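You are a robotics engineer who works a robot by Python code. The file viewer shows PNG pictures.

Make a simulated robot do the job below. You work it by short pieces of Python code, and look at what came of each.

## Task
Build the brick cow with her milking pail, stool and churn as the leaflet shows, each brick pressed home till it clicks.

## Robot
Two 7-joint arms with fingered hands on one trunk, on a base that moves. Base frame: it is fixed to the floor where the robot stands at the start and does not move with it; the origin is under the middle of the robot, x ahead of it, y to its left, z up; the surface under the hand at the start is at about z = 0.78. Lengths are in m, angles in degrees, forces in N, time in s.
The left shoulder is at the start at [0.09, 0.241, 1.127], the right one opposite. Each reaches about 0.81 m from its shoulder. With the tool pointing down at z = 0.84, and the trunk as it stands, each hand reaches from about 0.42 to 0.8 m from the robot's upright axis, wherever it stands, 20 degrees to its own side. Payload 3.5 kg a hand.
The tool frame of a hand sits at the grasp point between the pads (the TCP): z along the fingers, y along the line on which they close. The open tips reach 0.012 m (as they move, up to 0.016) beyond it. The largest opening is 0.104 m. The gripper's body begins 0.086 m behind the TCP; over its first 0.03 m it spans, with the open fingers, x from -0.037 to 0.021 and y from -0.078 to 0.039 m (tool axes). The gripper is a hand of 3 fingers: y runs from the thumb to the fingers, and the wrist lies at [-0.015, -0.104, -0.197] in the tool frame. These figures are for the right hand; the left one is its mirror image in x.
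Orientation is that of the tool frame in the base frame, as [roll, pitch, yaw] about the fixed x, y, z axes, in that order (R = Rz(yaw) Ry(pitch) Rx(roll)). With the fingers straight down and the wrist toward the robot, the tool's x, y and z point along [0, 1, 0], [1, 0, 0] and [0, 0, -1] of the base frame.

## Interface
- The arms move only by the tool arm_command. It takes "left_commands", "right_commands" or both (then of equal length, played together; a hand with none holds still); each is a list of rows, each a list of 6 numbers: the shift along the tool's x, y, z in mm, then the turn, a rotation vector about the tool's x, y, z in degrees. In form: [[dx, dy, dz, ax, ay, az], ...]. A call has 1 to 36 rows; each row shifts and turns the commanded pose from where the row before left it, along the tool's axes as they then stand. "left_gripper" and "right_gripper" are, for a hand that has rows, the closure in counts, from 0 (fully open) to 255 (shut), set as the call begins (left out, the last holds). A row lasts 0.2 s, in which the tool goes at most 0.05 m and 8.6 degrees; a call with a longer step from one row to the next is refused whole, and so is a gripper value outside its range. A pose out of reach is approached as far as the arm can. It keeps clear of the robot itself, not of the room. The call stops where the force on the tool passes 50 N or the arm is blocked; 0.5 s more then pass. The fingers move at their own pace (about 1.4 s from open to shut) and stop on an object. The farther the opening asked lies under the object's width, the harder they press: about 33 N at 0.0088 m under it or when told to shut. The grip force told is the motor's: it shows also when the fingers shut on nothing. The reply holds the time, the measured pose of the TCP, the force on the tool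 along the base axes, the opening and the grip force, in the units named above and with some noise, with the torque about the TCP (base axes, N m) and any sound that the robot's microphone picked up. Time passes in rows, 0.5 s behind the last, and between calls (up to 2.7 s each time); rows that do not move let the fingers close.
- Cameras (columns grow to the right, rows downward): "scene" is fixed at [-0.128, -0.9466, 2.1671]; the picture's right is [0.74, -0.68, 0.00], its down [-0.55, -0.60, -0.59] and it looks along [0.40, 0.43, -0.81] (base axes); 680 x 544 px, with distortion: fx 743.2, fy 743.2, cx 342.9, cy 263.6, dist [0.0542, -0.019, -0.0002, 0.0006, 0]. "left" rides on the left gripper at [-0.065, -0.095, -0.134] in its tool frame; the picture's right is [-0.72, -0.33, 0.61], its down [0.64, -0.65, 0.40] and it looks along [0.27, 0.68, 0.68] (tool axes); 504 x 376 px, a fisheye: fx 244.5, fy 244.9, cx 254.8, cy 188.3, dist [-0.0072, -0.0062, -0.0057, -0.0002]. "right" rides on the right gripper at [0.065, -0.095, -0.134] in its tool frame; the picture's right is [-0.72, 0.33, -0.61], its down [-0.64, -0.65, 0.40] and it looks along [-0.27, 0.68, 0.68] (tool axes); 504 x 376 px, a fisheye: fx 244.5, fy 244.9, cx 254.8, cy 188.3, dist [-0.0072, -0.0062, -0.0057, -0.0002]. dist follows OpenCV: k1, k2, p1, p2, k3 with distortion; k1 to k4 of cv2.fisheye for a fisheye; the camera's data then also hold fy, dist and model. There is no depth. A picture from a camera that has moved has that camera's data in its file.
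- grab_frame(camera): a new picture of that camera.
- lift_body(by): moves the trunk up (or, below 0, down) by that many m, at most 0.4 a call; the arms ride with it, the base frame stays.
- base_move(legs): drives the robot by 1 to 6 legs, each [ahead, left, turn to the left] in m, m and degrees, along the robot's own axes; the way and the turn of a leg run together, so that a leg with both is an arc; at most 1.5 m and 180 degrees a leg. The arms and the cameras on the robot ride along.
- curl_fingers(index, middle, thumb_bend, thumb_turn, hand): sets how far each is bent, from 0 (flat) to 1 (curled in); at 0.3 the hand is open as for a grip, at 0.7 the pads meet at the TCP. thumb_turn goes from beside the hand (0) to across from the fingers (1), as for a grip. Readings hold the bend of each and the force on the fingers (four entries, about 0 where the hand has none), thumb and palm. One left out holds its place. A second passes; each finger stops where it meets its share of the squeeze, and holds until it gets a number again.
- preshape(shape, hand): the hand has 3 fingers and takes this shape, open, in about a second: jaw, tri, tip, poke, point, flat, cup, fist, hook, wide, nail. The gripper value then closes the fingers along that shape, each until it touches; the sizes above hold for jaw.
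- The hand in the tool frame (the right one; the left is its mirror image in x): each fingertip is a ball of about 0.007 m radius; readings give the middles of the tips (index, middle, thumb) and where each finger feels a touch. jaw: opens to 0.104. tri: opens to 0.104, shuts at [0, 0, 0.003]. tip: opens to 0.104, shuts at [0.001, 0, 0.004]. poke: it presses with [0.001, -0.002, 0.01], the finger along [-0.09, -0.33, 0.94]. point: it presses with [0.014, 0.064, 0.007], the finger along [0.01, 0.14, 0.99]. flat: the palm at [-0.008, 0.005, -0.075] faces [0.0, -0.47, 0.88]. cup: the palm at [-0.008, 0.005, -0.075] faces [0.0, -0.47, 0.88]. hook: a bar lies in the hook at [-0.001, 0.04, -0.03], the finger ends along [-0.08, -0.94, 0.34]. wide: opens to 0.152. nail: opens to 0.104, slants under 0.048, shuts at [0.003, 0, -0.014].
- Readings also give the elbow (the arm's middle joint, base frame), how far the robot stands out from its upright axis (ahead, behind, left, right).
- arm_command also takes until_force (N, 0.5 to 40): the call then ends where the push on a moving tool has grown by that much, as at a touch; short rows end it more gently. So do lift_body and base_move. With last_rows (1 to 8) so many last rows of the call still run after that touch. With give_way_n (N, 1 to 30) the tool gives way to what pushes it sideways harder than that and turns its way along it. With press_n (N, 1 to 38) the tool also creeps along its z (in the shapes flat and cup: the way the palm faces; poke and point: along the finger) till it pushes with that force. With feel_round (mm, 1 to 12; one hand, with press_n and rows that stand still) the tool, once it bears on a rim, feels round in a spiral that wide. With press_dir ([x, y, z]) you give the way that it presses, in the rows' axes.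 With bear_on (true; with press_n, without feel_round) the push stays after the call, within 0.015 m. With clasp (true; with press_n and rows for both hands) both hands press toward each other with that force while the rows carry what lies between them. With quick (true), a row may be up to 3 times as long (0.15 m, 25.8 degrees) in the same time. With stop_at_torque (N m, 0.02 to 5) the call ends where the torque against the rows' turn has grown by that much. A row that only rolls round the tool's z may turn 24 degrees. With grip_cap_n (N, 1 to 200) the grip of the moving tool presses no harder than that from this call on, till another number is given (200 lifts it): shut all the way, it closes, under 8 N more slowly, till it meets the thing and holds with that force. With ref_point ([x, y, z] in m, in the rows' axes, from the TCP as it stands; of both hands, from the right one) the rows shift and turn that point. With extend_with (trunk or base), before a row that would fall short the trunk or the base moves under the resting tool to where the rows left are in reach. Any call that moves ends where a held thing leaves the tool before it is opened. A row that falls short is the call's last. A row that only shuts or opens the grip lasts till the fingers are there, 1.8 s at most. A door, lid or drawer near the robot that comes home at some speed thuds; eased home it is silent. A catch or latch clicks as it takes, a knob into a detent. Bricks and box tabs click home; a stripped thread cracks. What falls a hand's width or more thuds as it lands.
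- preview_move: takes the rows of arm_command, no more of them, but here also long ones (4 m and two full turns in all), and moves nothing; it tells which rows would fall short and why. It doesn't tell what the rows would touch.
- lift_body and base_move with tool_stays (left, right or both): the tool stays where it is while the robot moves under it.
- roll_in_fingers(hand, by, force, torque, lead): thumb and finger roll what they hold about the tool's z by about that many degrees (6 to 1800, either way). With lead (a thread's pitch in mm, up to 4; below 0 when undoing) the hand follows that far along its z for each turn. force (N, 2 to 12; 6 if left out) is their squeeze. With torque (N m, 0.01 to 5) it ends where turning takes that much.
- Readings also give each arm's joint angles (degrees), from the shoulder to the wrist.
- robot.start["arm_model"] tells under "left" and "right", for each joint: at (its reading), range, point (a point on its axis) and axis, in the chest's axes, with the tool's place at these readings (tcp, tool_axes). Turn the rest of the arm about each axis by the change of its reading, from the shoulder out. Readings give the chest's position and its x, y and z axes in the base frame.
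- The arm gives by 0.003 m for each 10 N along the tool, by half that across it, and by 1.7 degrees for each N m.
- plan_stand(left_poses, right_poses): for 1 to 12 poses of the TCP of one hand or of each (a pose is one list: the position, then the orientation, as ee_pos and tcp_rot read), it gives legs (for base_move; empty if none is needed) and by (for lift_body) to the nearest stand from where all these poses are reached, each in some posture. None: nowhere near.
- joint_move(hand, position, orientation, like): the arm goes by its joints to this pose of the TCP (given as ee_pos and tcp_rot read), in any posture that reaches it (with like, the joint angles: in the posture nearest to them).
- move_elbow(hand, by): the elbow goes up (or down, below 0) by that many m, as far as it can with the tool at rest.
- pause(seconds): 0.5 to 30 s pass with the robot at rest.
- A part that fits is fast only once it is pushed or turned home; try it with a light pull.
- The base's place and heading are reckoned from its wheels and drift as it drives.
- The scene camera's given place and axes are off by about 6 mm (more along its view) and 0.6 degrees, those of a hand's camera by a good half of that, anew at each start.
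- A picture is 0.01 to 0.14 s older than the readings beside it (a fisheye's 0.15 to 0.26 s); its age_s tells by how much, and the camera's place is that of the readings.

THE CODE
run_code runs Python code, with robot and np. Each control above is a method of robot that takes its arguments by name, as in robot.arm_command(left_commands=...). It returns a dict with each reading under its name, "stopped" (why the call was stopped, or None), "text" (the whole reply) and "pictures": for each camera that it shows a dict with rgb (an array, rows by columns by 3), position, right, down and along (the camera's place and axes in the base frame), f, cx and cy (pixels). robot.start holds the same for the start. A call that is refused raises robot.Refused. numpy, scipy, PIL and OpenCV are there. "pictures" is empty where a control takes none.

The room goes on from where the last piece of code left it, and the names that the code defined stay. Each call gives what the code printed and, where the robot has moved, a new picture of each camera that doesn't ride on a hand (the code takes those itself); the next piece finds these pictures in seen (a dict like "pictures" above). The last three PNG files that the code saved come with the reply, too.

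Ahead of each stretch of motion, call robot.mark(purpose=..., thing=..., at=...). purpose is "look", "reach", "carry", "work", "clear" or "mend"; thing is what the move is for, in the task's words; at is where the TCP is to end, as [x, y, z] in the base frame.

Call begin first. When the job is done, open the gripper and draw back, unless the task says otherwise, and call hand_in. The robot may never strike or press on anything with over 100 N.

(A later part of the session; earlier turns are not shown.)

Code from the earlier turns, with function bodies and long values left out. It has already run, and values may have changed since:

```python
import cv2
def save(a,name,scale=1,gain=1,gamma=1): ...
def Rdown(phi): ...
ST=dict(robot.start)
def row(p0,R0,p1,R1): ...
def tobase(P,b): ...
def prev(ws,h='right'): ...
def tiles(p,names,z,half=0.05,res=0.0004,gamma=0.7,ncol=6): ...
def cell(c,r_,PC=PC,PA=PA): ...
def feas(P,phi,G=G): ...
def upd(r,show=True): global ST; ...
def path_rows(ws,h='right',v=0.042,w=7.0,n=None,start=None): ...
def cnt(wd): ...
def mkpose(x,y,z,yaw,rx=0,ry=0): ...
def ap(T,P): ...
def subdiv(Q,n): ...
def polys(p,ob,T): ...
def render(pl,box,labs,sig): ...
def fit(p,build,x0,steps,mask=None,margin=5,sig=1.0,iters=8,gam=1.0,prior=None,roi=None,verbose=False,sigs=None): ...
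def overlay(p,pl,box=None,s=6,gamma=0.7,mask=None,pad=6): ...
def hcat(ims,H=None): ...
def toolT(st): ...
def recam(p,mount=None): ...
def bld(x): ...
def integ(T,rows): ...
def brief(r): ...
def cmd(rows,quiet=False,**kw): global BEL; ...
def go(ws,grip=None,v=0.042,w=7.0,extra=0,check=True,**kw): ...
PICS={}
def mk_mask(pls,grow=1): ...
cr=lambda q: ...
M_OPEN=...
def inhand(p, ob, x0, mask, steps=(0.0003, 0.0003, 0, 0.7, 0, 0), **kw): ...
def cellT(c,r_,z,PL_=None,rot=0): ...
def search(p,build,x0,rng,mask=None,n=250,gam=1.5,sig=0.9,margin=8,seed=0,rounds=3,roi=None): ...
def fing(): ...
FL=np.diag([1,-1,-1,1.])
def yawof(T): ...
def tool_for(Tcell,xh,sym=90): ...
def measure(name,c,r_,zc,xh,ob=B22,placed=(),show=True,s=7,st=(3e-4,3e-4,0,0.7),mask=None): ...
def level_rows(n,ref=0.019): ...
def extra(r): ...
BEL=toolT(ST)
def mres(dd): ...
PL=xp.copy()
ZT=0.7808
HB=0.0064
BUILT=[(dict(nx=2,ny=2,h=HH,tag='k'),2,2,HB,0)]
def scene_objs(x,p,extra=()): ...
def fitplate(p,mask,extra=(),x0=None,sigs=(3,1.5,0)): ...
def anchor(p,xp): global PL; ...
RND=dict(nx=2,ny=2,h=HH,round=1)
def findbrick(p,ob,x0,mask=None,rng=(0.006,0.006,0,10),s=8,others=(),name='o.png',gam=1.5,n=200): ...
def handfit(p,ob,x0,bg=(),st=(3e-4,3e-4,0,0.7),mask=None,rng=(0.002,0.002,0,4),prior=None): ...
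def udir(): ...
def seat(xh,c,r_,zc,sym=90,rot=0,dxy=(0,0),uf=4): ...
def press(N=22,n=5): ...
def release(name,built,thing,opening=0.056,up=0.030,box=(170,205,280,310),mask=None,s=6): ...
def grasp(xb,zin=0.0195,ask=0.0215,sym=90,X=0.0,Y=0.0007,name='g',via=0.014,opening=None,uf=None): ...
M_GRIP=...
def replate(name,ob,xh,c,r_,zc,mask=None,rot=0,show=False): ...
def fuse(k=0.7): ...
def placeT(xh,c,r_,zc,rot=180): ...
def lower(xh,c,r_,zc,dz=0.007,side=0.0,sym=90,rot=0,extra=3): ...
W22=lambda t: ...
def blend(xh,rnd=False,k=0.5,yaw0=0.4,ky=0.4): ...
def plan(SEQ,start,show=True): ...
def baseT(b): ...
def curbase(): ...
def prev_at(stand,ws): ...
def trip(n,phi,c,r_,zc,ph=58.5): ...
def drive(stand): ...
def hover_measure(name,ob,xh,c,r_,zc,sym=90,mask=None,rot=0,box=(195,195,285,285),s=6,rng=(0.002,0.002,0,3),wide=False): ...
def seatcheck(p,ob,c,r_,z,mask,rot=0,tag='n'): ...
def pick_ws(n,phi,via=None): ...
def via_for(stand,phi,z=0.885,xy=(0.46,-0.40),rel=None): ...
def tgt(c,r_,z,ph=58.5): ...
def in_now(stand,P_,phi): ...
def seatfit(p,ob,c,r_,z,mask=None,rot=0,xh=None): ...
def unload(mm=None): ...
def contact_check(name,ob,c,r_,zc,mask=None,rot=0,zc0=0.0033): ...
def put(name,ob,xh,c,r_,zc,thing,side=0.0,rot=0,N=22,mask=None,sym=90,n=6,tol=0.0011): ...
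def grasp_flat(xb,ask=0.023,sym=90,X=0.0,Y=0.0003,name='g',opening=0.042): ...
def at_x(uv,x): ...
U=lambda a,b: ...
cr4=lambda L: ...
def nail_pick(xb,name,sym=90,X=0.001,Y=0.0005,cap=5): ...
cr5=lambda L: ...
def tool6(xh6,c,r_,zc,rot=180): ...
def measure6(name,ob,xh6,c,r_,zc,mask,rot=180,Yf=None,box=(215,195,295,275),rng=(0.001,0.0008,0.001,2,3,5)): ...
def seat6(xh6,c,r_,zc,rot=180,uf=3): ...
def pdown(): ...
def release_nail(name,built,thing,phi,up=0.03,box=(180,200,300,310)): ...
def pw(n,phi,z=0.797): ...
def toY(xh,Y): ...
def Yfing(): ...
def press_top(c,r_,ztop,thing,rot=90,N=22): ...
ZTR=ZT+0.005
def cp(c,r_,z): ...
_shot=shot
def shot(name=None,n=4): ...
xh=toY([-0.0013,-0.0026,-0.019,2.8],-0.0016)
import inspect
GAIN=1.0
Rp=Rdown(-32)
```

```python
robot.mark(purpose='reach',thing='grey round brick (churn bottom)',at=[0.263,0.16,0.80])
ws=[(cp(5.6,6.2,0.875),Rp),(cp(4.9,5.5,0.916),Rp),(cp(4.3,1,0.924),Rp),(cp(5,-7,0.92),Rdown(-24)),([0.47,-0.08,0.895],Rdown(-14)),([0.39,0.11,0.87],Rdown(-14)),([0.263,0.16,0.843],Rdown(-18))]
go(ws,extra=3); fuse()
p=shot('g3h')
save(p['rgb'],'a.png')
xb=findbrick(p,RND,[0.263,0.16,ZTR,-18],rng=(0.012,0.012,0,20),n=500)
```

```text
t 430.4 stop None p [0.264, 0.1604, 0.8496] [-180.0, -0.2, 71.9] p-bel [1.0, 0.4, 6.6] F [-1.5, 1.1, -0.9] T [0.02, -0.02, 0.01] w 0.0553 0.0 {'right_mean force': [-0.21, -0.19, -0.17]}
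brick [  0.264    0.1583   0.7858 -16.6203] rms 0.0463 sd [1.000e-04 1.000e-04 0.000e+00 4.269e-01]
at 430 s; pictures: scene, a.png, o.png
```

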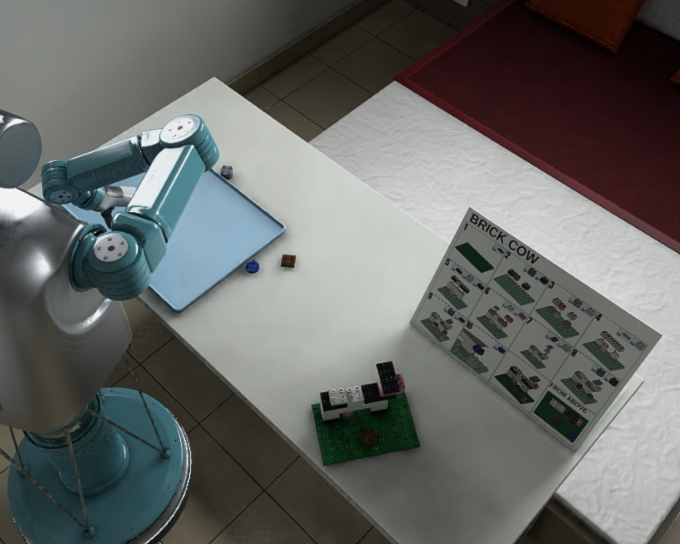

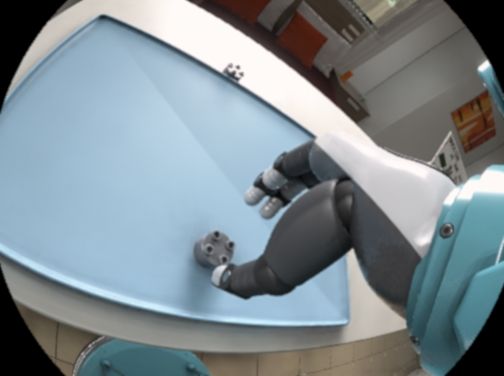

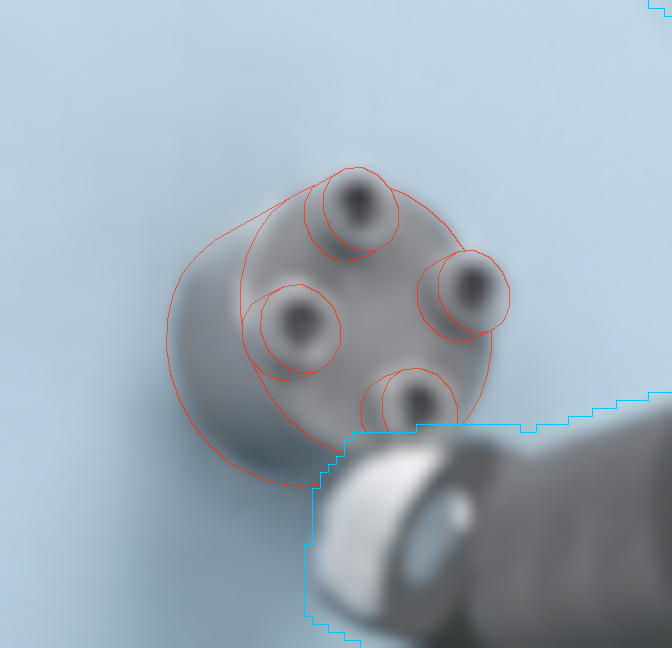

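```python
b=lambda x:[(RND,mkpose(*x))]
x,inf=fit(p,b,xb,[3e-4,3e-4,6e-4,0.8],mask=M_OPEN,gam=1.5,sig=0.9,sigs=[0],margin=3,roi=b); print(x.round(4),inf['rms'],inf['sd'])
print(p['T'][:3,3],BEL[:3,3])
g=robot.grab_frame(camera='right'); print(g['text'][:600]); print(g['pictures']['right']['position'])
```

```text
[  0.2645   0.1577   0.7846 -16.8076] 0.04621692921112889 [2.15852606e-04 2.54309581e-04 5.18184048e-04 4.06458789e-01]
[0.2637  0.16028 0.84762] [0.2637  0.16028 0.84762]
taken
[0.1941 0.2497 0.9833]
at 430 s; pictures: none, as the robot has not moved
```

```python
print(FL, xh)
print([k for k in PICS.keys()][-14:])
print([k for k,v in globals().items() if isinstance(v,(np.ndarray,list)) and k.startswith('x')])
for k in [k for k,v in globals().items() if isinstance(v,(np.ndarray,list)) and k.startswith('x')]:
    try: print(k,np.round(np.array(globals()[k],float),4))
    except Exception as e: pass
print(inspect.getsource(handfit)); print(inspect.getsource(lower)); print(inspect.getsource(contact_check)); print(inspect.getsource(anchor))
```

```text
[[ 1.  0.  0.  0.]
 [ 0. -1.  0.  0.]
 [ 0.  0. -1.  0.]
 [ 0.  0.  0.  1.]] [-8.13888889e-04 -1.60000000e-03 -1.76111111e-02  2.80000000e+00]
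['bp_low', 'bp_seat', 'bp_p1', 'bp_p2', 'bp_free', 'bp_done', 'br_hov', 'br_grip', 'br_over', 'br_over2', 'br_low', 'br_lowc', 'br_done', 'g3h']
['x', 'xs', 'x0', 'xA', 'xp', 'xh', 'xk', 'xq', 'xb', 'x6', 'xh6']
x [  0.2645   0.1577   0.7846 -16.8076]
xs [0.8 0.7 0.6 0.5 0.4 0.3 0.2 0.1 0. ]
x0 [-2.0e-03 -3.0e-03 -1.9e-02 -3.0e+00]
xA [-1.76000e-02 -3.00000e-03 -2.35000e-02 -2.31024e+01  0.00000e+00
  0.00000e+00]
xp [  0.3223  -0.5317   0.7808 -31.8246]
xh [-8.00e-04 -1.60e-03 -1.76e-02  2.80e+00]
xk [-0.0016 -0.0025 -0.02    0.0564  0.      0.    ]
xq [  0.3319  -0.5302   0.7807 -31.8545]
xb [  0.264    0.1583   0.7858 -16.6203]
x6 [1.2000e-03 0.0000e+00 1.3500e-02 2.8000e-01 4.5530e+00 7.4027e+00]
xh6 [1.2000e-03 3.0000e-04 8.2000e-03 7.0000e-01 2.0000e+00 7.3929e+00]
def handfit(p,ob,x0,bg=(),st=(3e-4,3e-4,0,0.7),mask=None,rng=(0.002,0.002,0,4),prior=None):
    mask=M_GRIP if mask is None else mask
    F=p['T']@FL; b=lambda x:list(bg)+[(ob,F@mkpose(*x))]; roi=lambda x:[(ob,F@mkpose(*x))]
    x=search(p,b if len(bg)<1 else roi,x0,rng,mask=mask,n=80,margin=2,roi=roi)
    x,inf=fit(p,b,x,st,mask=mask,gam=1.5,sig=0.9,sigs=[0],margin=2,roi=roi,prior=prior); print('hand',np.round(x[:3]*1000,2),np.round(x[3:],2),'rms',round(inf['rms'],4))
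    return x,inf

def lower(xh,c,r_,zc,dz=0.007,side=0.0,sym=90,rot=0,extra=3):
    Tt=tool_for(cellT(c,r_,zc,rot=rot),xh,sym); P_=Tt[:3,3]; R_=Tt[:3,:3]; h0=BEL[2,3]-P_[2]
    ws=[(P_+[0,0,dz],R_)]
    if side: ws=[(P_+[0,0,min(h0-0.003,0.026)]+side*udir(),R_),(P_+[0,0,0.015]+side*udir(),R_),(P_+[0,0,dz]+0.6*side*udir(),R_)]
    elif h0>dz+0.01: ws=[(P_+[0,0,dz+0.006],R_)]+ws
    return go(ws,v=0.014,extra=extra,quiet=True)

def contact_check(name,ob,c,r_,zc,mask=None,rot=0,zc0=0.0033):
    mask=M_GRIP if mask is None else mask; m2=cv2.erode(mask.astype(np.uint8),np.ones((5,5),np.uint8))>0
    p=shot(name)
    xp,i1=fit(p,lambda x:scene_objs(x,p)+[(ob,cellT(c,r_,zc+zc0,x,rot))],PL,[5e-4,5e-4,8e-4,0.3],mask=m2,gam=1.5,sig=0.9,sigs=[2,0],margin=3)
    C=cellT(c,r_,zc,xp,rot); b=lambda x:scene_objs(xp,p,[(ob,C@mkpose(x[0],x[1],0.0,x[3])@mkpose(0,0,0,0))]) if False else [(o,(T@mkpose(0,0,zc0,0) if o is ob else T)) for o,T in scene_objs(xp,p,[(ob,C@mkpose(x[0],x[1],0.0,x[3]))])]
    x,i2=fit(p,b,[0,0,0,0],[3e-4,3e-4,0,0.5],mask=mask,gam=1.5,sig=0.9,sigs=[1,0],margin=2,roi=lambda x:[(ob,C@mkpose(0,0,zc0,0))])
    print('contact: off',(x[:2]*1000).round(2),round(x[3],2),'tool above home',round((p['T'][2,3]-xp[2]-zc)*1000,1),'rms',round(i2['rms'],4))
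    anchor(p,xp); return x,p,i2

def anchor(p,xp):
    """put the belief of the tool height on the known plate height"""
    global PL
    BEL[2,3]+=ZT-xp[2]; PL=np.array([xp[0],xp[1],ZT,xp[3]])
at 430 s; pictures: none, as the robot has not moved
```

```python
BEL[2,3]=0.8488; p['T']=BEL.copy(); p=recam(p)
xb=findbrick(p,RND,xb,rng=(0.002,0.002,0,3),n=60)
Tt=tool_for(mkpose(*xb),[-0.0012,0.0,-0.0198,0],90)
go([(Tt[:3,3]+[0,0,0.022],Tt[:3,:3]),(Tt[:3,3]+[0,0,0.008],Tt[:3,:3])],v=0.016,extra=2); fuse()
p=shot('g3l')
b=lambda x:[(RND,mkpose(*x))]
xb=findbrick(p,RND,xb,rng=(0.003,0.003,0,4),n=100)
x,inf=fit(p,b,xb,[3e-4,3e-4,6e-4,0.8],mask=M_OPEN,gam=1.5,sig=0.9,sigs=[0],margin=3,roi=b); print(x.round(4),inf['rms'],inf['sd'])
```

```text
brick [  0.2645   0.1577   0.7858 -16.6304] rms 0.0459 sd [1.00e-04 1.00e-04 0.00e+00 4.35e-01]
t 431.6 stop None p [0.264, 0.1574, 0.8133] [-180.0, -0.2, 73.0] p-bel [-0.9, -1.5, -0.3] F [-0.2, -0.1, -0.1] T [-0.02, 0.01, -0.03] w 0.0553 0.1 {'right_mean force': [0.03, -0.03, -0.27]}
brick [  0.2654   0.157    0.7858 -17.2361] rms 0.0458 sd [1.000e-04 1.000e-04 0.000e+00 4.107e-01]
[  0.2655   0.1569   0.7857 -17.2858] 0.046027390510927024 [2.49787438e-04 2.97230773e-04 4.69090721e-04 3.86687879e-01]
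at 432 s; pictures: scene, o.png
```

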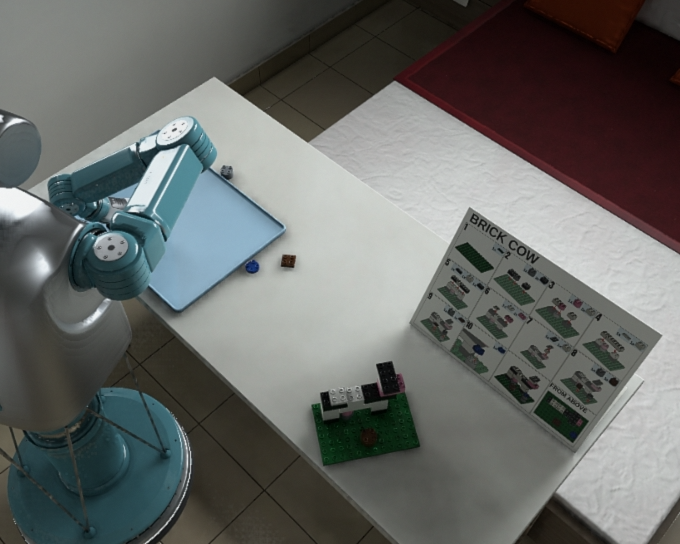

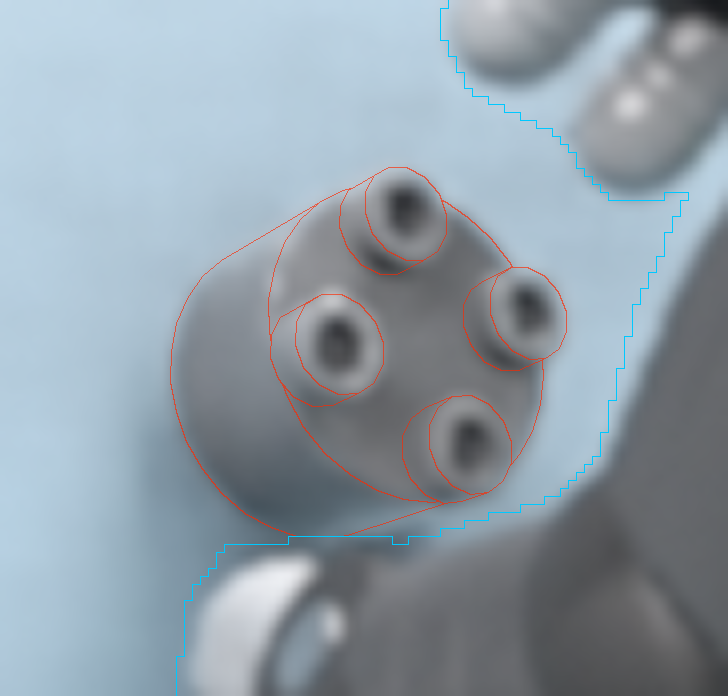

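```python
p=grasp(xb,zin=0.0196,ask=0.020,X=-0.0012,Y=0.0,name='g3g',via=0.004)
xh,inf=handfit(p,RND,[-0.0012,-0.0005,-0.0196,0],rng=(0.002,0.002,0,5))
save(overlay(p,inf['pl'],box=(195,195,285,285),s=7,mask=M_GRIP),'o.png'); print(ST['right_touch'])
```

```text
t 432.4 stop None p [0.2667, 0.1587, 0.8063] [-179.7, 0.2, 73.0] p-bel [0.9, 0.6, 0.9] F [-0.8, -0.5, 0.1] T [0.01, -0.01, 0.01] w 0.0553 0.1 {}
t 433.9 stop None p [0.2669, 0.1585, 0.8059] [-179.8, 0.1, 73.0] p-bel [1.1, 0.4, 0.5] F [0.3, 0.8, 2.2] T [-0.03, -0.01, 0.01] w 0.0221 17.6 {'right_mean force': [-0.28, -0.25, 0.45], 'right_touch': [[0.0037, 0.015, 0.0043], [-0.0088, 0.0142, 0.0044], [-0.0014, -0.0144, 0.0031]]}
tips [[6.3, 18.8, 3.8], [-11.8, 18.8, 4.2], [0.0, -20.6, 2.2]] ff [15.4, 8.8, 0.0, 0.1, 22.8, 0.0] bend [0.62, 0.61, 0.6, 1.0]
hand [ -1.97  -1.75 -19.6 ] [-2.24] rms 0.0625
[[0.0037, 0.015, 0.0043], [-0.0088, 0.0142, 0.0044], [-0.0014, -0.0144, 0.0031]]
at 434 s; pictures: scene, o.png
```

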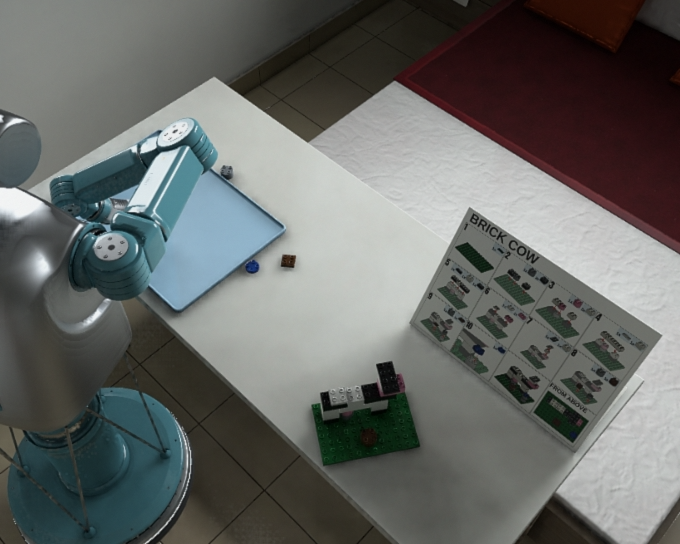

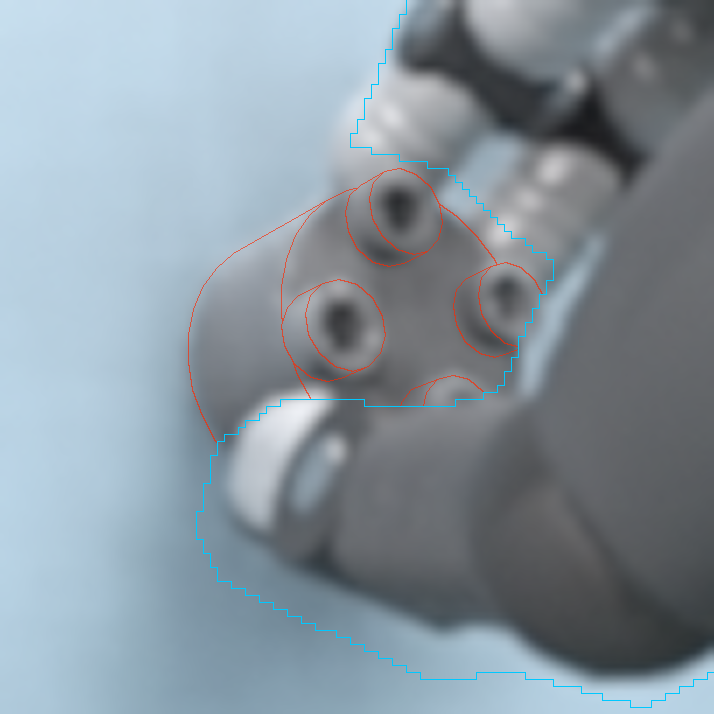

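```python
xh=toY(xh,-0.0011); print(xh)
Tt=placeT(xh,11,6,HB,rot=90); Pt,Rp=Tt[:3,3],Tt[:3,:3]; print(Pt,yawof(Tt@FL))
away=(cp(11,7,0)-cp(11,6,0))/0.016
robot.mark(purpose='carry',thing='grey round brick (churn bottom)',at=[float(v) for v in Pt])
p0=BEL[:3,3].copy()
ws=[(p0+[0.002,0,0.03],BEL[:3,:3]),([0.39,0.11,0.875],Rdown(-16)),([0.47,-0.08,0.905],Rdown(-16)),(cp(6,-7,0.94),Rdown(-24)),(cp(7.5,0.5,0.962),Rp),(cp(10.3,6.3,0.955),Rp),(cp(11,6.8,0.91),Rp),(Pt+0.008*away+[0,0,0.05],Rp),(Pt+0.003*away+[0,0,0.022],Rp)]
rows=path_rows(ws,v=0.042,w=7.0,start=(BEL[:3,3],BEL[:3,:3])); print(len(rows))
go(ws,extra=3); fuse(); fing()
xh2=hover_measure('g3o',RND,xh,11,6,HB,wide=True)
```

```text
[-1.65251808e-03 -1.10000000e-03 -1.87028132e-02 -2.23894843e+00]
[ 0.37683441 -0.60103122  0.80590281] 60.40098838506632
27
t 440.1 stop None p [0.3802, -0.6017, 0.827] [-179.8, 0.4, 60.8] p-bel [4.9, 1.9, -0.9] F [-0.3, -0.8, 1.6] T [0.02, 0.04, -0.02] w 0.0236 14.8 {'right_mean force': [-0.07, -0.34, -0.16], 'right_touch': [[0.0047, 0.0147, 0.0037], [-0.0089, 0.0141, 0.0044], [-0.0009, -0.0152, 0.0033]]}
tips [[5.4, 17.1, 3.9], [-10.6, 17.9, 3.9], [-0.2, -21.7, 3.1]] ff [8.9, 4.8, 0.1, 0.0, 12.6, 0.0] bend [0.62, 0.62, 0.6, 1.0]
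plate [  0.3222  -0.5336   0.7811 -32.2908] 0.0672
hand [ -2.92  -5.39 -18.7 ] [-12.41] rms 0.0203
rel [ 9.98  1.36 21.02] -9.32
at 440 s; pictures: scene, o.png
```

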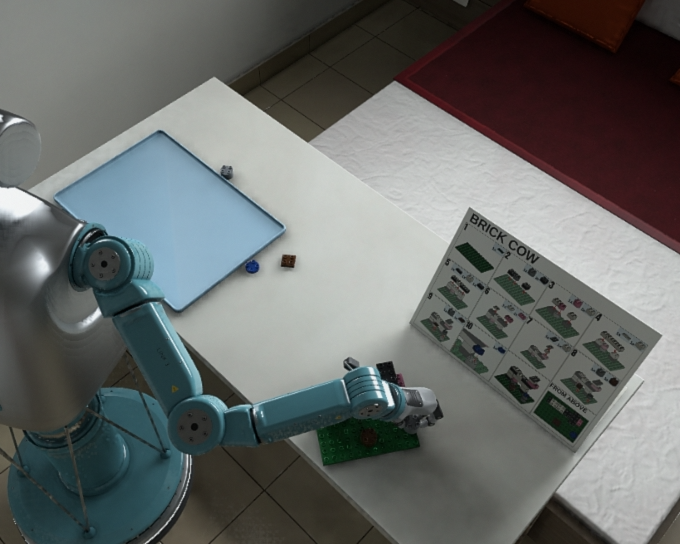

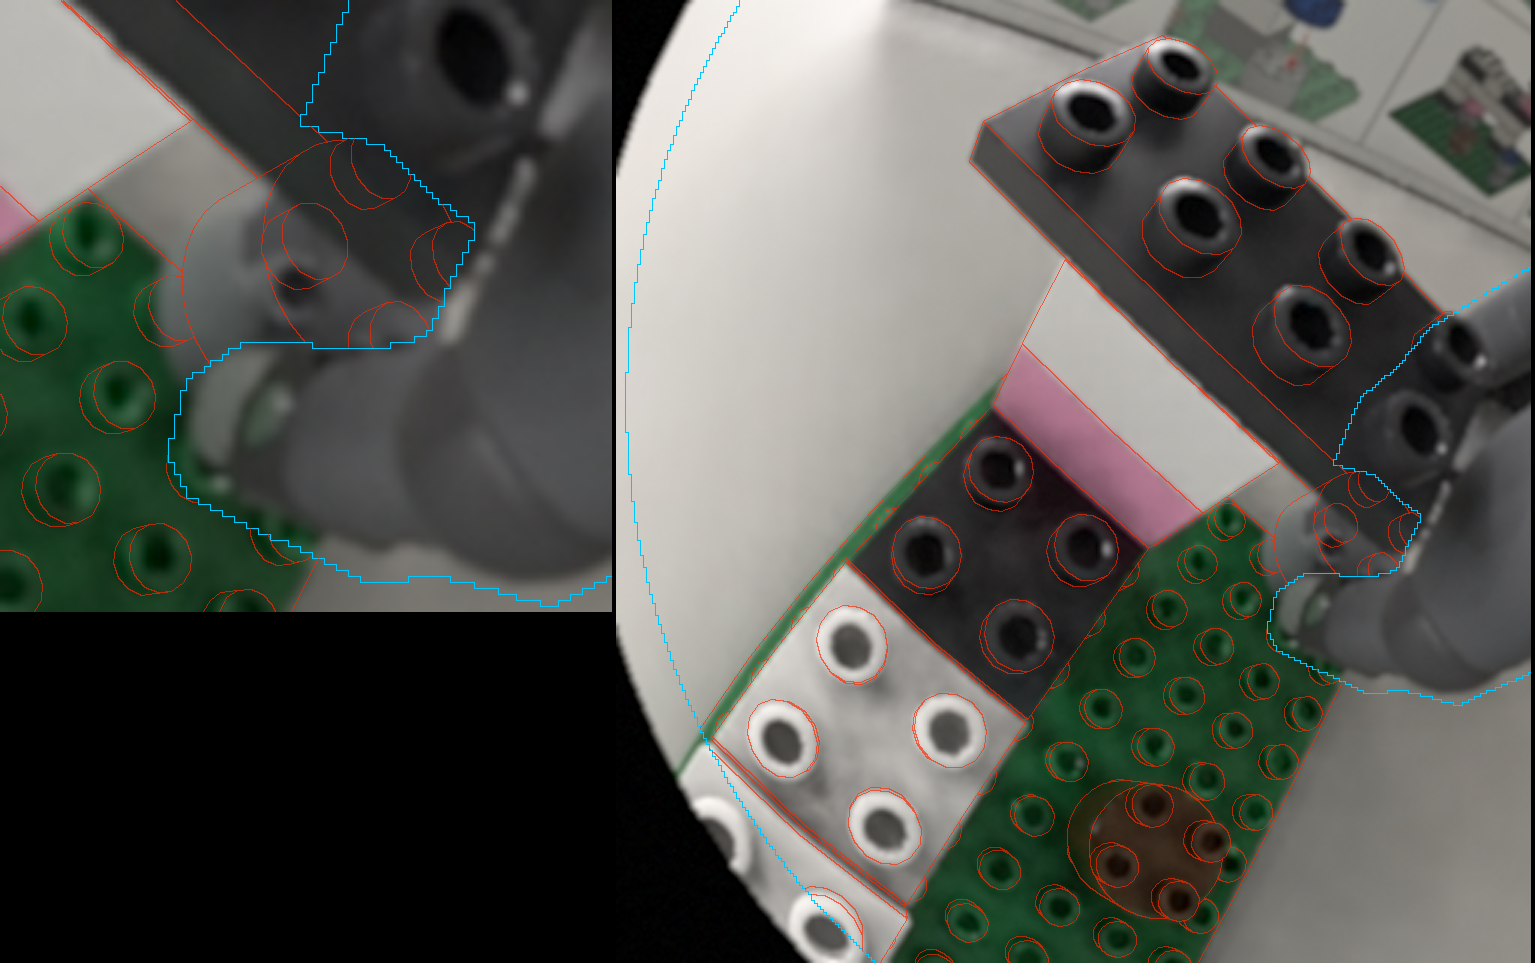

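```python
print(BEL[:3,3],PL)
lower(xh,11,6,HB,dz=0.009); fuse(); fing(); print(ST['right_contact_force'],ST['right_touch'])
xh2=hover_measure('g3l2',RND,xh,11,6,HB,wide=True,rng=(0.001,0.001,0,2))
```

```text
[ 0.37871556 -0.60226396  0.82692318] [  0.32217672  -0.53355438   0.7808     -32.2908338 ]
tips [[5.4, 17.1, 3.9], [-10.6, 17.9, 3.9], [-0.2, -21.7, 3.1]] ff [8.8, 5.2, 0.0, 0.0, 13.0, 0.0] bend [0.62, 0.62, 0.6, 1.0]
[1.4, 0.1, 0.1] [[0.0052, 0.0137, 0.0043], [-0.0093, 0.0133, 0.0038], [-0.0014, -0.0162, 0.0034]]
plate [  0.3243  -0.533    0.7818 -32.1763] 0.0864
hand [ -2.09  -0.78 -18.7 ] [2.97] rms 0.0231
rel [-0.94 -1.36  9.03] 4.95
at 441 s; pictures: scene, o.png
```

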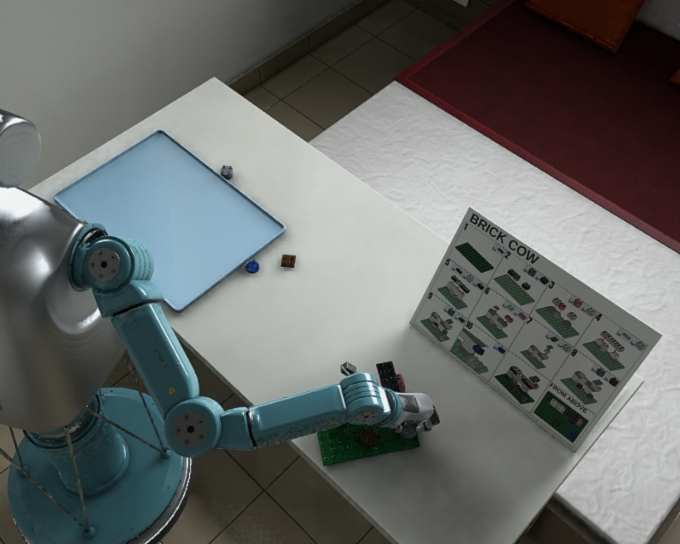

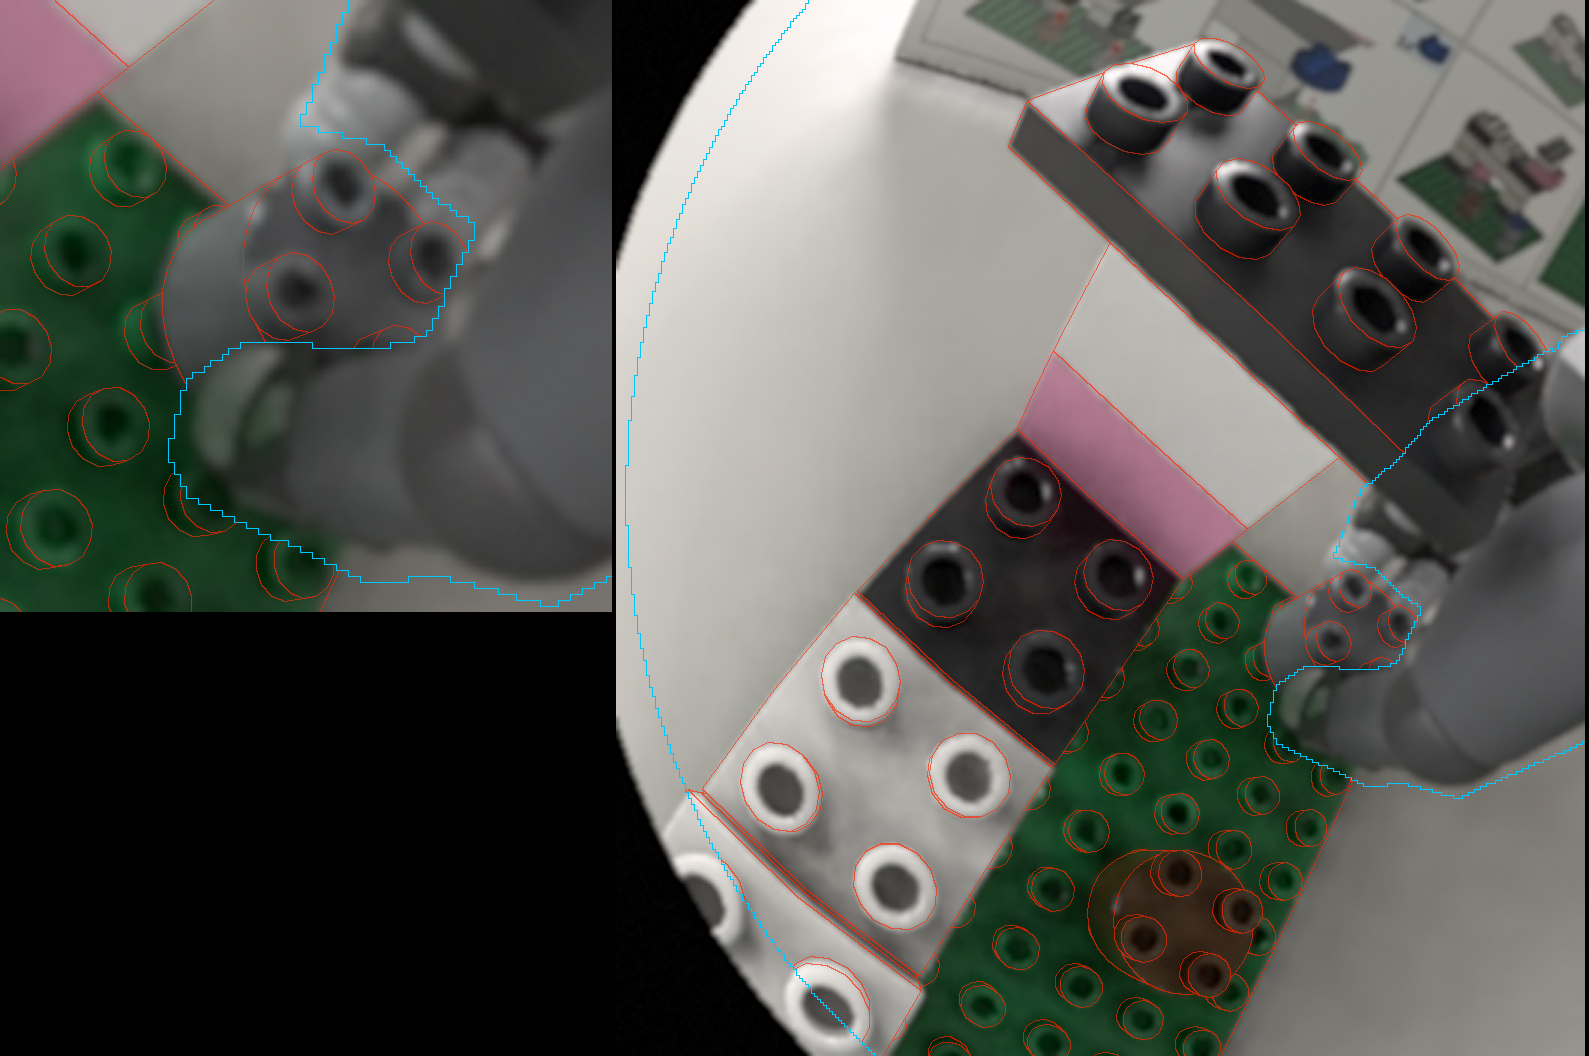

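```python
def localfit(p,ob,xh,box=(150,200,260,335),mask=None,zfree=True,x0=None):
    mask=M_GRIP if mask is None else mask
    m=cv2.erode(mask.astype(np.uint8),np.ones((5,5),np.uint8))>0
    rgb=p['rgb'].astype(float); g=(rgb[...,1]>1.25*rgb[...,0]+2)&(rgb[...,1]>1.1*rgb[...,2])
    g=cv2.morphologyEx(g.astype(np.uint8),cv2.MORPH_CLOSE,np.ones((9,9),np.uint8))>0
    bx=np.zeros_like(m); bx[box[1]:box[3],box[0]:box[2]]=True
    m=m&g&bx; F=p['T']@FL
    xp,i1=fit(p,lambda x:scene_objs(x,p,[(ob,F@mkpose(*xh))]),PL if x0 is None else x0,[5e-4,5e-4,8e-4 if zfree else 0,0.3],mask=m,gam=1.5,sig=0.9,sigs=[1.5,0],margin=3)
    return xp,i1,m
p=PICS['g3l2']
for zf in (True,False):
    x0=PL.copy(); x0[2]=0.7818
    xp,i1,m=localfit(p,RND,xh2,zfree=zf,x0=x0)
    rel=np.linalg.inv(cellT(11,6,HB,xp))@p['T']@FL@mkpose(*xh2); print(xp.round(4),round(i1['rms'],4),i1['sd'].round(4),(rel[:3,3]*1000).round(2),(yawof(rel)+45)%90-45)
save(overlay(p,i1['pl'],box=(150,200,290,335),s=6,mask=m),'o.png')
```

```text
[  0.3243  -0.5361   0.775  -31.2137] 0.0112 [2.000e-04 2.000e-04 6.000e-04 2.219e-01] [-3.12  0.02 15.84] 3.982648570506626
[  0.3239  -0.5328   0.7818 -31.6521] 0.0108 [1.000e-04 1.000e-04 0.000e+00 1.411e-01] [-0.84 -2.06  9.04] 4.421049341747619
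at 441 s; pictures: o.png
```

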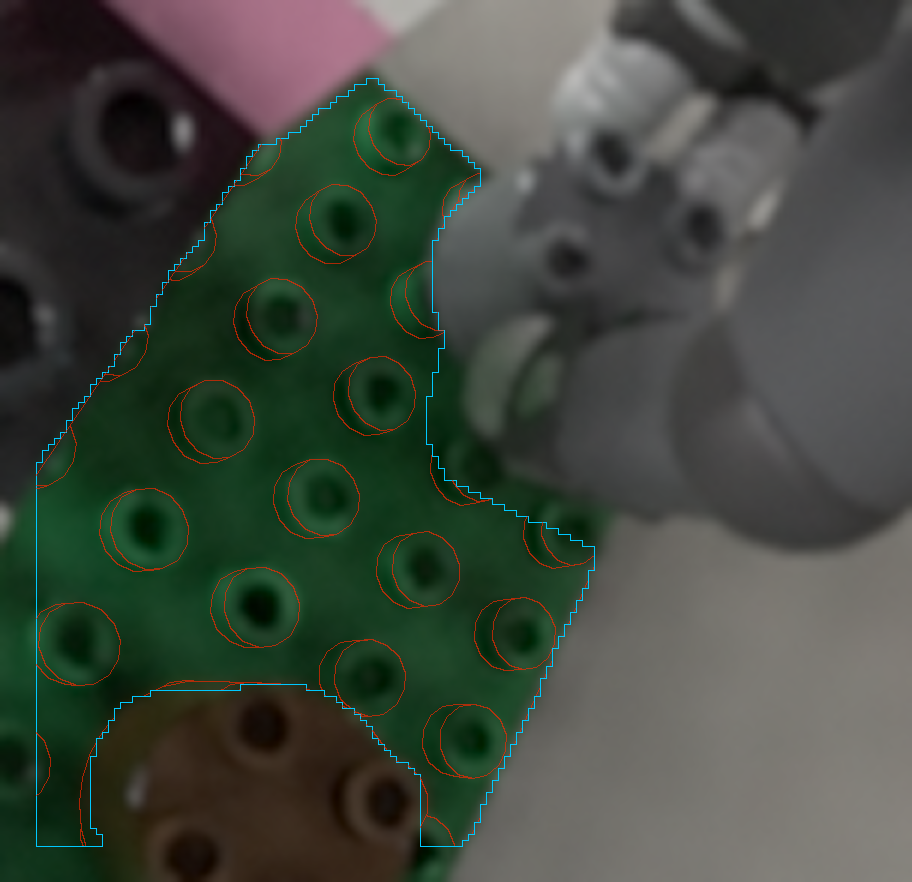

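```python
PL=np.array([0.3240,-0.5329,ZT,-31.85])
xh=toY(xh2,-0.0003); xh[3]=2.6; print(xh)
lower(xh,11,6,HB,dz=0.0065); fuse(); fing(); print(ST['right_contact_force'],ST['right_touch'])
def both(name,ob,xh,c,r_,zc,mask=None,box=(150,200,260,335)):
    mask=M_GRIP if mask is None else mask
    p=shot(name,6); F=p['T']@FL
    m2=cv2.erode(mask.astype(np.uint8),np.ones((5,5),np.uint8))>0
    xg,i1=fitplate(p,m2,extra=[(ob,F@mkpose(*xh))],sigs=(1.5,0))
    xl,i2,m=localfit(p,ob,xh,zfree=False,x0=xg,mask=mask,box=box)
    x,inf=handfit(p,ob,xh,bg=scene_objs(xl,p),mask=mask,rng=(0.0006,0.0006,0,2))
    for nm,xp in (('glob',xg),('loc',xl)):
        rel=np.linalg.inv(cellT(c,r_,zc,xp))@F@mkpose(*x); print(nm,xp.round(4),(rel[:3,3]*1000).round(2),round((yawof(rel)+45)%90-45,2))
    save(overlay(p,inf['pl'],box=(185,195,290,295),s=7,mask=mask),'o.png')
    return p,xg,xl,x
p,xg,xl,x=both('g3l3',RND,xh,11,6,HB)
```

```text
[-1.85636288e-03 -3.00000000e-04 -1.80353454e-02  2.60000000e+00]
tips [[5.4, 17.1, 3.9], [-10.6, 17.9, 3.9], [-0.2, -21.7, 3.1]] ff [8.8, 5.2, 0.1, 0.0, 13.0, 0.0] bend [0.62, 0.62, 0.6, 1.0]
[-0.5, 0.2, -0.4] [[0.0047, 0.0141, 0.0034], [-0.0093, 0.0138, 0.0041], [-0.0012, -0.0156, 0.003]]
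hand [ -1.78  -0.33 -18.04] [2.32] rms 0.0243
glob [  0.324   -0.5331   0.7816 -32.1456] [-0.31  1.62  6.97] 0.37
loc [  0.3238  -0.5333   0.7816 -31.5868] [-0.51  1.17  6.97] -0.19
at 443 s; pictures: scene, o.png
```

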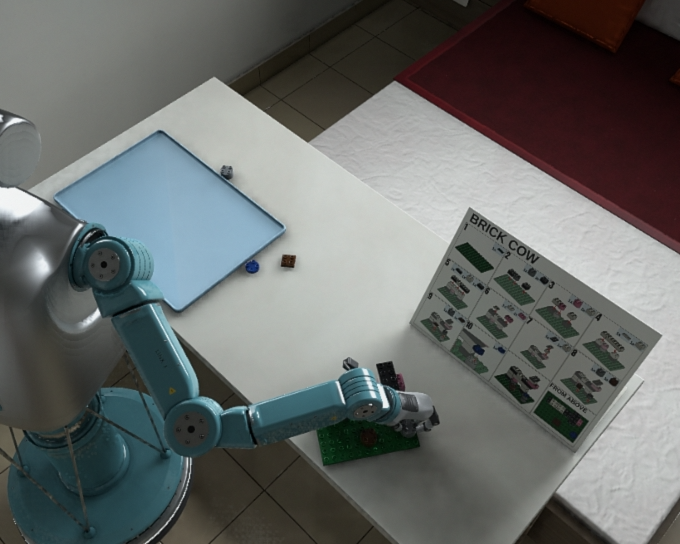

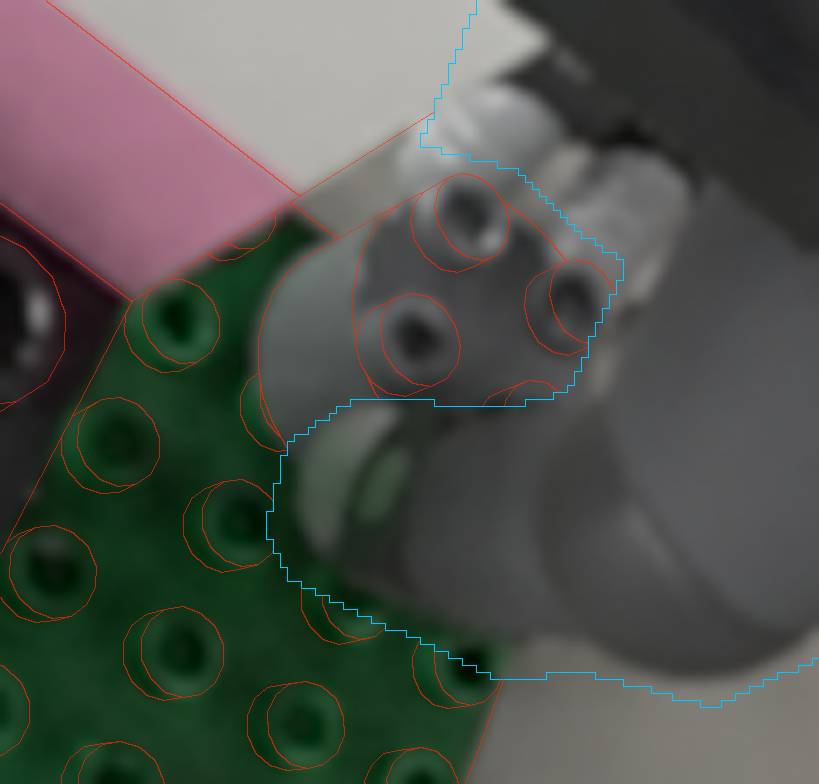

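```python
xp=0.65*xl+0.35*xg; anchor(p,xp); xh=x.copy(); xh[0]+=0.0002
seat(xh,11,6,HB); fing()
p,xg,xl,x=both('g3c',RND,xh,11,6,HB)
```

```text
seat: stopped in row 7 ( h0 7.0 reading dz -3.6 F [-0.1, 0.0, 1.3] heard None
tips [[5.4, 17.1, 3.9], [-10.6, 17.9, 3.9], [-0.8, -21.3, 3.1]] ff [9.2, 6.0, 0.0, 0.1, 13.8, 0.0] bend [0.62, 0.62, 0.61, 1.0]
hand [ -2.19  -0.47 -18.04] [3.66] rms 0.0256
glob [  0.3244  -0.5336   0.7816 -32.3287] [0.35 0.05 3.87] 1.89
loc [  0.3239  -0.5338   0.7816 -31.6539] [ 0.25 -0.44  3.87] 1.22
at 445 s; pictures: scene, o.png
```

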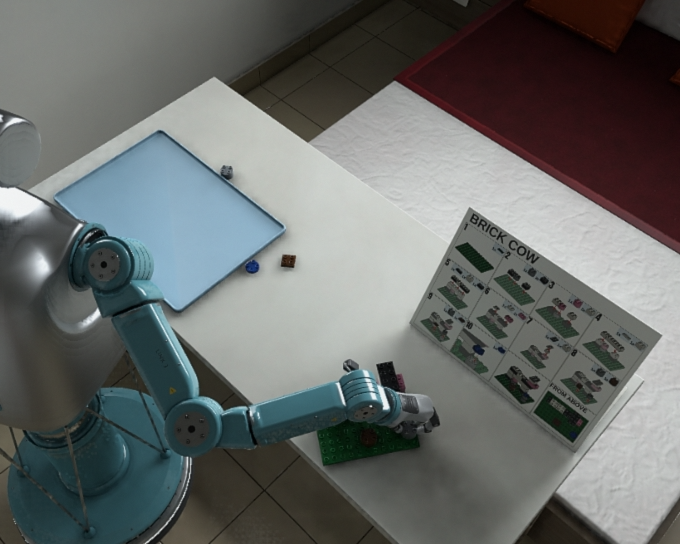

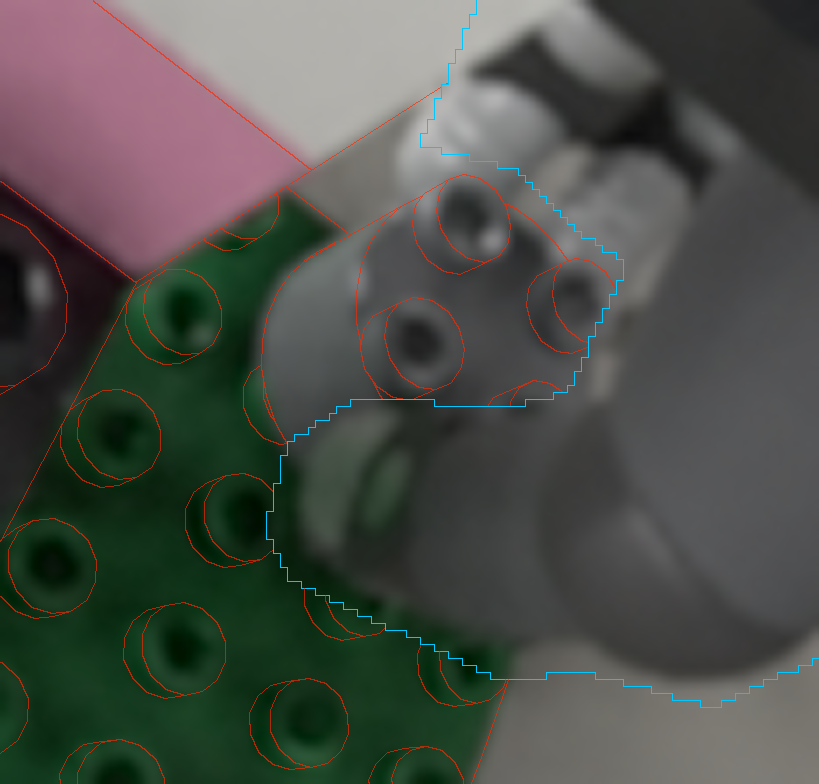

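```python
anchor(p,0.65*xl+0.35*xg)
robot.mark(purpose='work',thing='grey round brick (churn bottom)',at=[float(v) for v in BEL[:3,3]-[0,0,0.004]])
r=press(22,6); print(r.get('heard'))
```

```text
t 446.1 stop None p [0.3761, -0.6007, 0.8033] [179.3, -0.1, 55.7] p-bel [0.1, 0.8, -5.8] F [-3.4, -0.2, 21.2] T [0.06, 0.12, 0.0] w 0.0251 20.5 {'right_mean force': [-2.7, 0.61, 13.9], 'right_touch': [[0.0053, 0.0135, 0.003], [-0.0091, 0.0145, 0.0033], [-0.0008, -0.0165, 0.0034]], 'heard': 'click'}
tips [[7.0, 15.6, 3.1], [-11.0, 18.2, 3.4], [-0.8, -21.3, 3.1]] ff [12.1, 7.6, 0.0, 0.0, 22.0, 0.0] bend [0.64, 0.63, 0.59, 1.0]
click
at 446 s; pictures: scene
```

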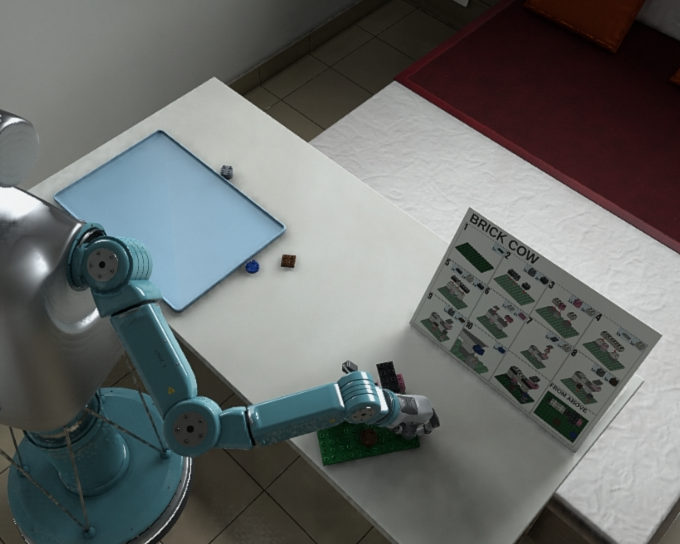

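```python
release('g3_done',({**RND,'tag':'g'},11,6,HB,0),'grey round brick (churn bottom)',up=0.014,box=(170,190,300,320),s=6)
print(BEL[:3,3],PL)
```

```text
t 450.3 stop None p [0.3763, -0.6019, 0.8171] [180.0, -0.1, 55.8] p-bel [-0.6, -0.7, -2.8] F [-0.1, 0.0, 0.0] T [0.02, 0.02, 0.02] w 0.0551 0.0 {}
plate [  0.3256  -0.5345   0.778  -31.7214] 0.0792
off [ 4.22 -3.06  0.  ] 0.9
off [0.  0.  6.9] 0.0
[ 0.3763    -0.6019     0.8198815] [  0.32555153  -0.5344712    0.7808     -31.72138838]
at 450 s; pictures: scene, o.png
```

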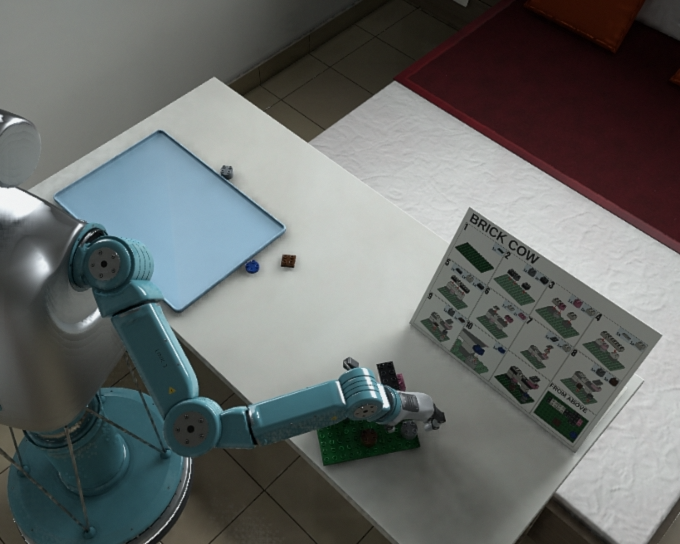

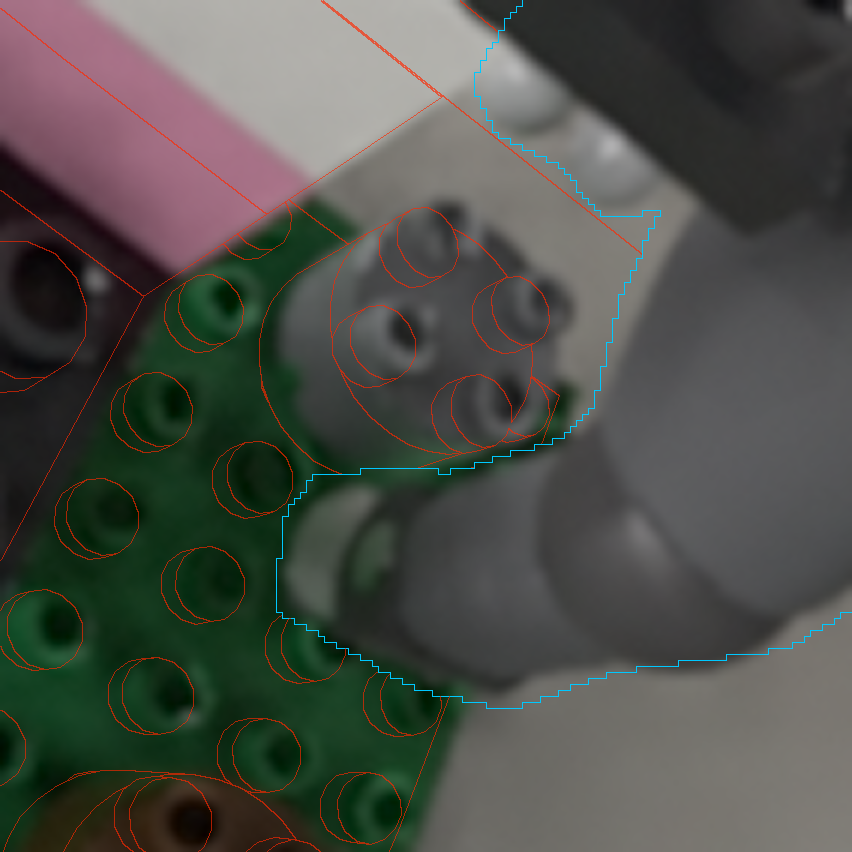

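```python
p=PICS['g3_done']; BEL[:]=toolT(ST)
def widefit(p,mask,x0=None,n=10):
    best=None; rs=np.random.RandomState(0); x0=np.array(PL if x0 is None else x0,float)
    for i in range(n):
        x=x0+(rs.randn(4)*[0.002,0.002,0.0015,0.5] if i else 0)
        xp,inf=fitplate(p,mask,x0=x,sigs=(6,4,2,0))
        if best is None or inf['rms']<best[1]['rms']: best=(xp,inf)
        print(xp.round(4),round(inf['rms'],4))
    return best
xp,inf=widefit(p,M_OPEN,[0.3243,-0.5337,0.7816,-32.2],n=4)
last=BUILT.pop(); ob,c,r_,z,rot=last
for st in ([3e-4,3e-4,0,0.7],[0,0,3e-4,0]):
    x,i2=fit(p,lambda x:scene_objs(xp,p,[(ob,cellT(c,r_,z,xp,rot)@mkpose(*x))]),[0,0,0,0],st,mask=M_OPEN,gam=1.5,sig=0.9,sigs=[1,0],margin=2,roi=lambda x:[(ob,cellT(c,r_,z,xp,rot))]); print('off',(x[:3]*1000).round(2),x[3].round(1))
BUILT.append(last)
save(overlay(p,inf['pl'],box=(170,190,300,320),s=6,mask=M_OPEN),'o.png')
```

```text
[  0.3257  -0.5343   0.7839 -32.3035] 0.0731
[  0.3257  -0.5343   0.7839 -32.2958] 0.0731
[  0.3257  -0.5343   0.7838 -32.3232] 0.0732
[  0.3256  -0.5345   0.778  -31.7726] 0.0798
off [0.39 0.19 0.  ] 0.1
off [0.   0.   0.04] 0.0
at 450 s; pictures: o.png
```

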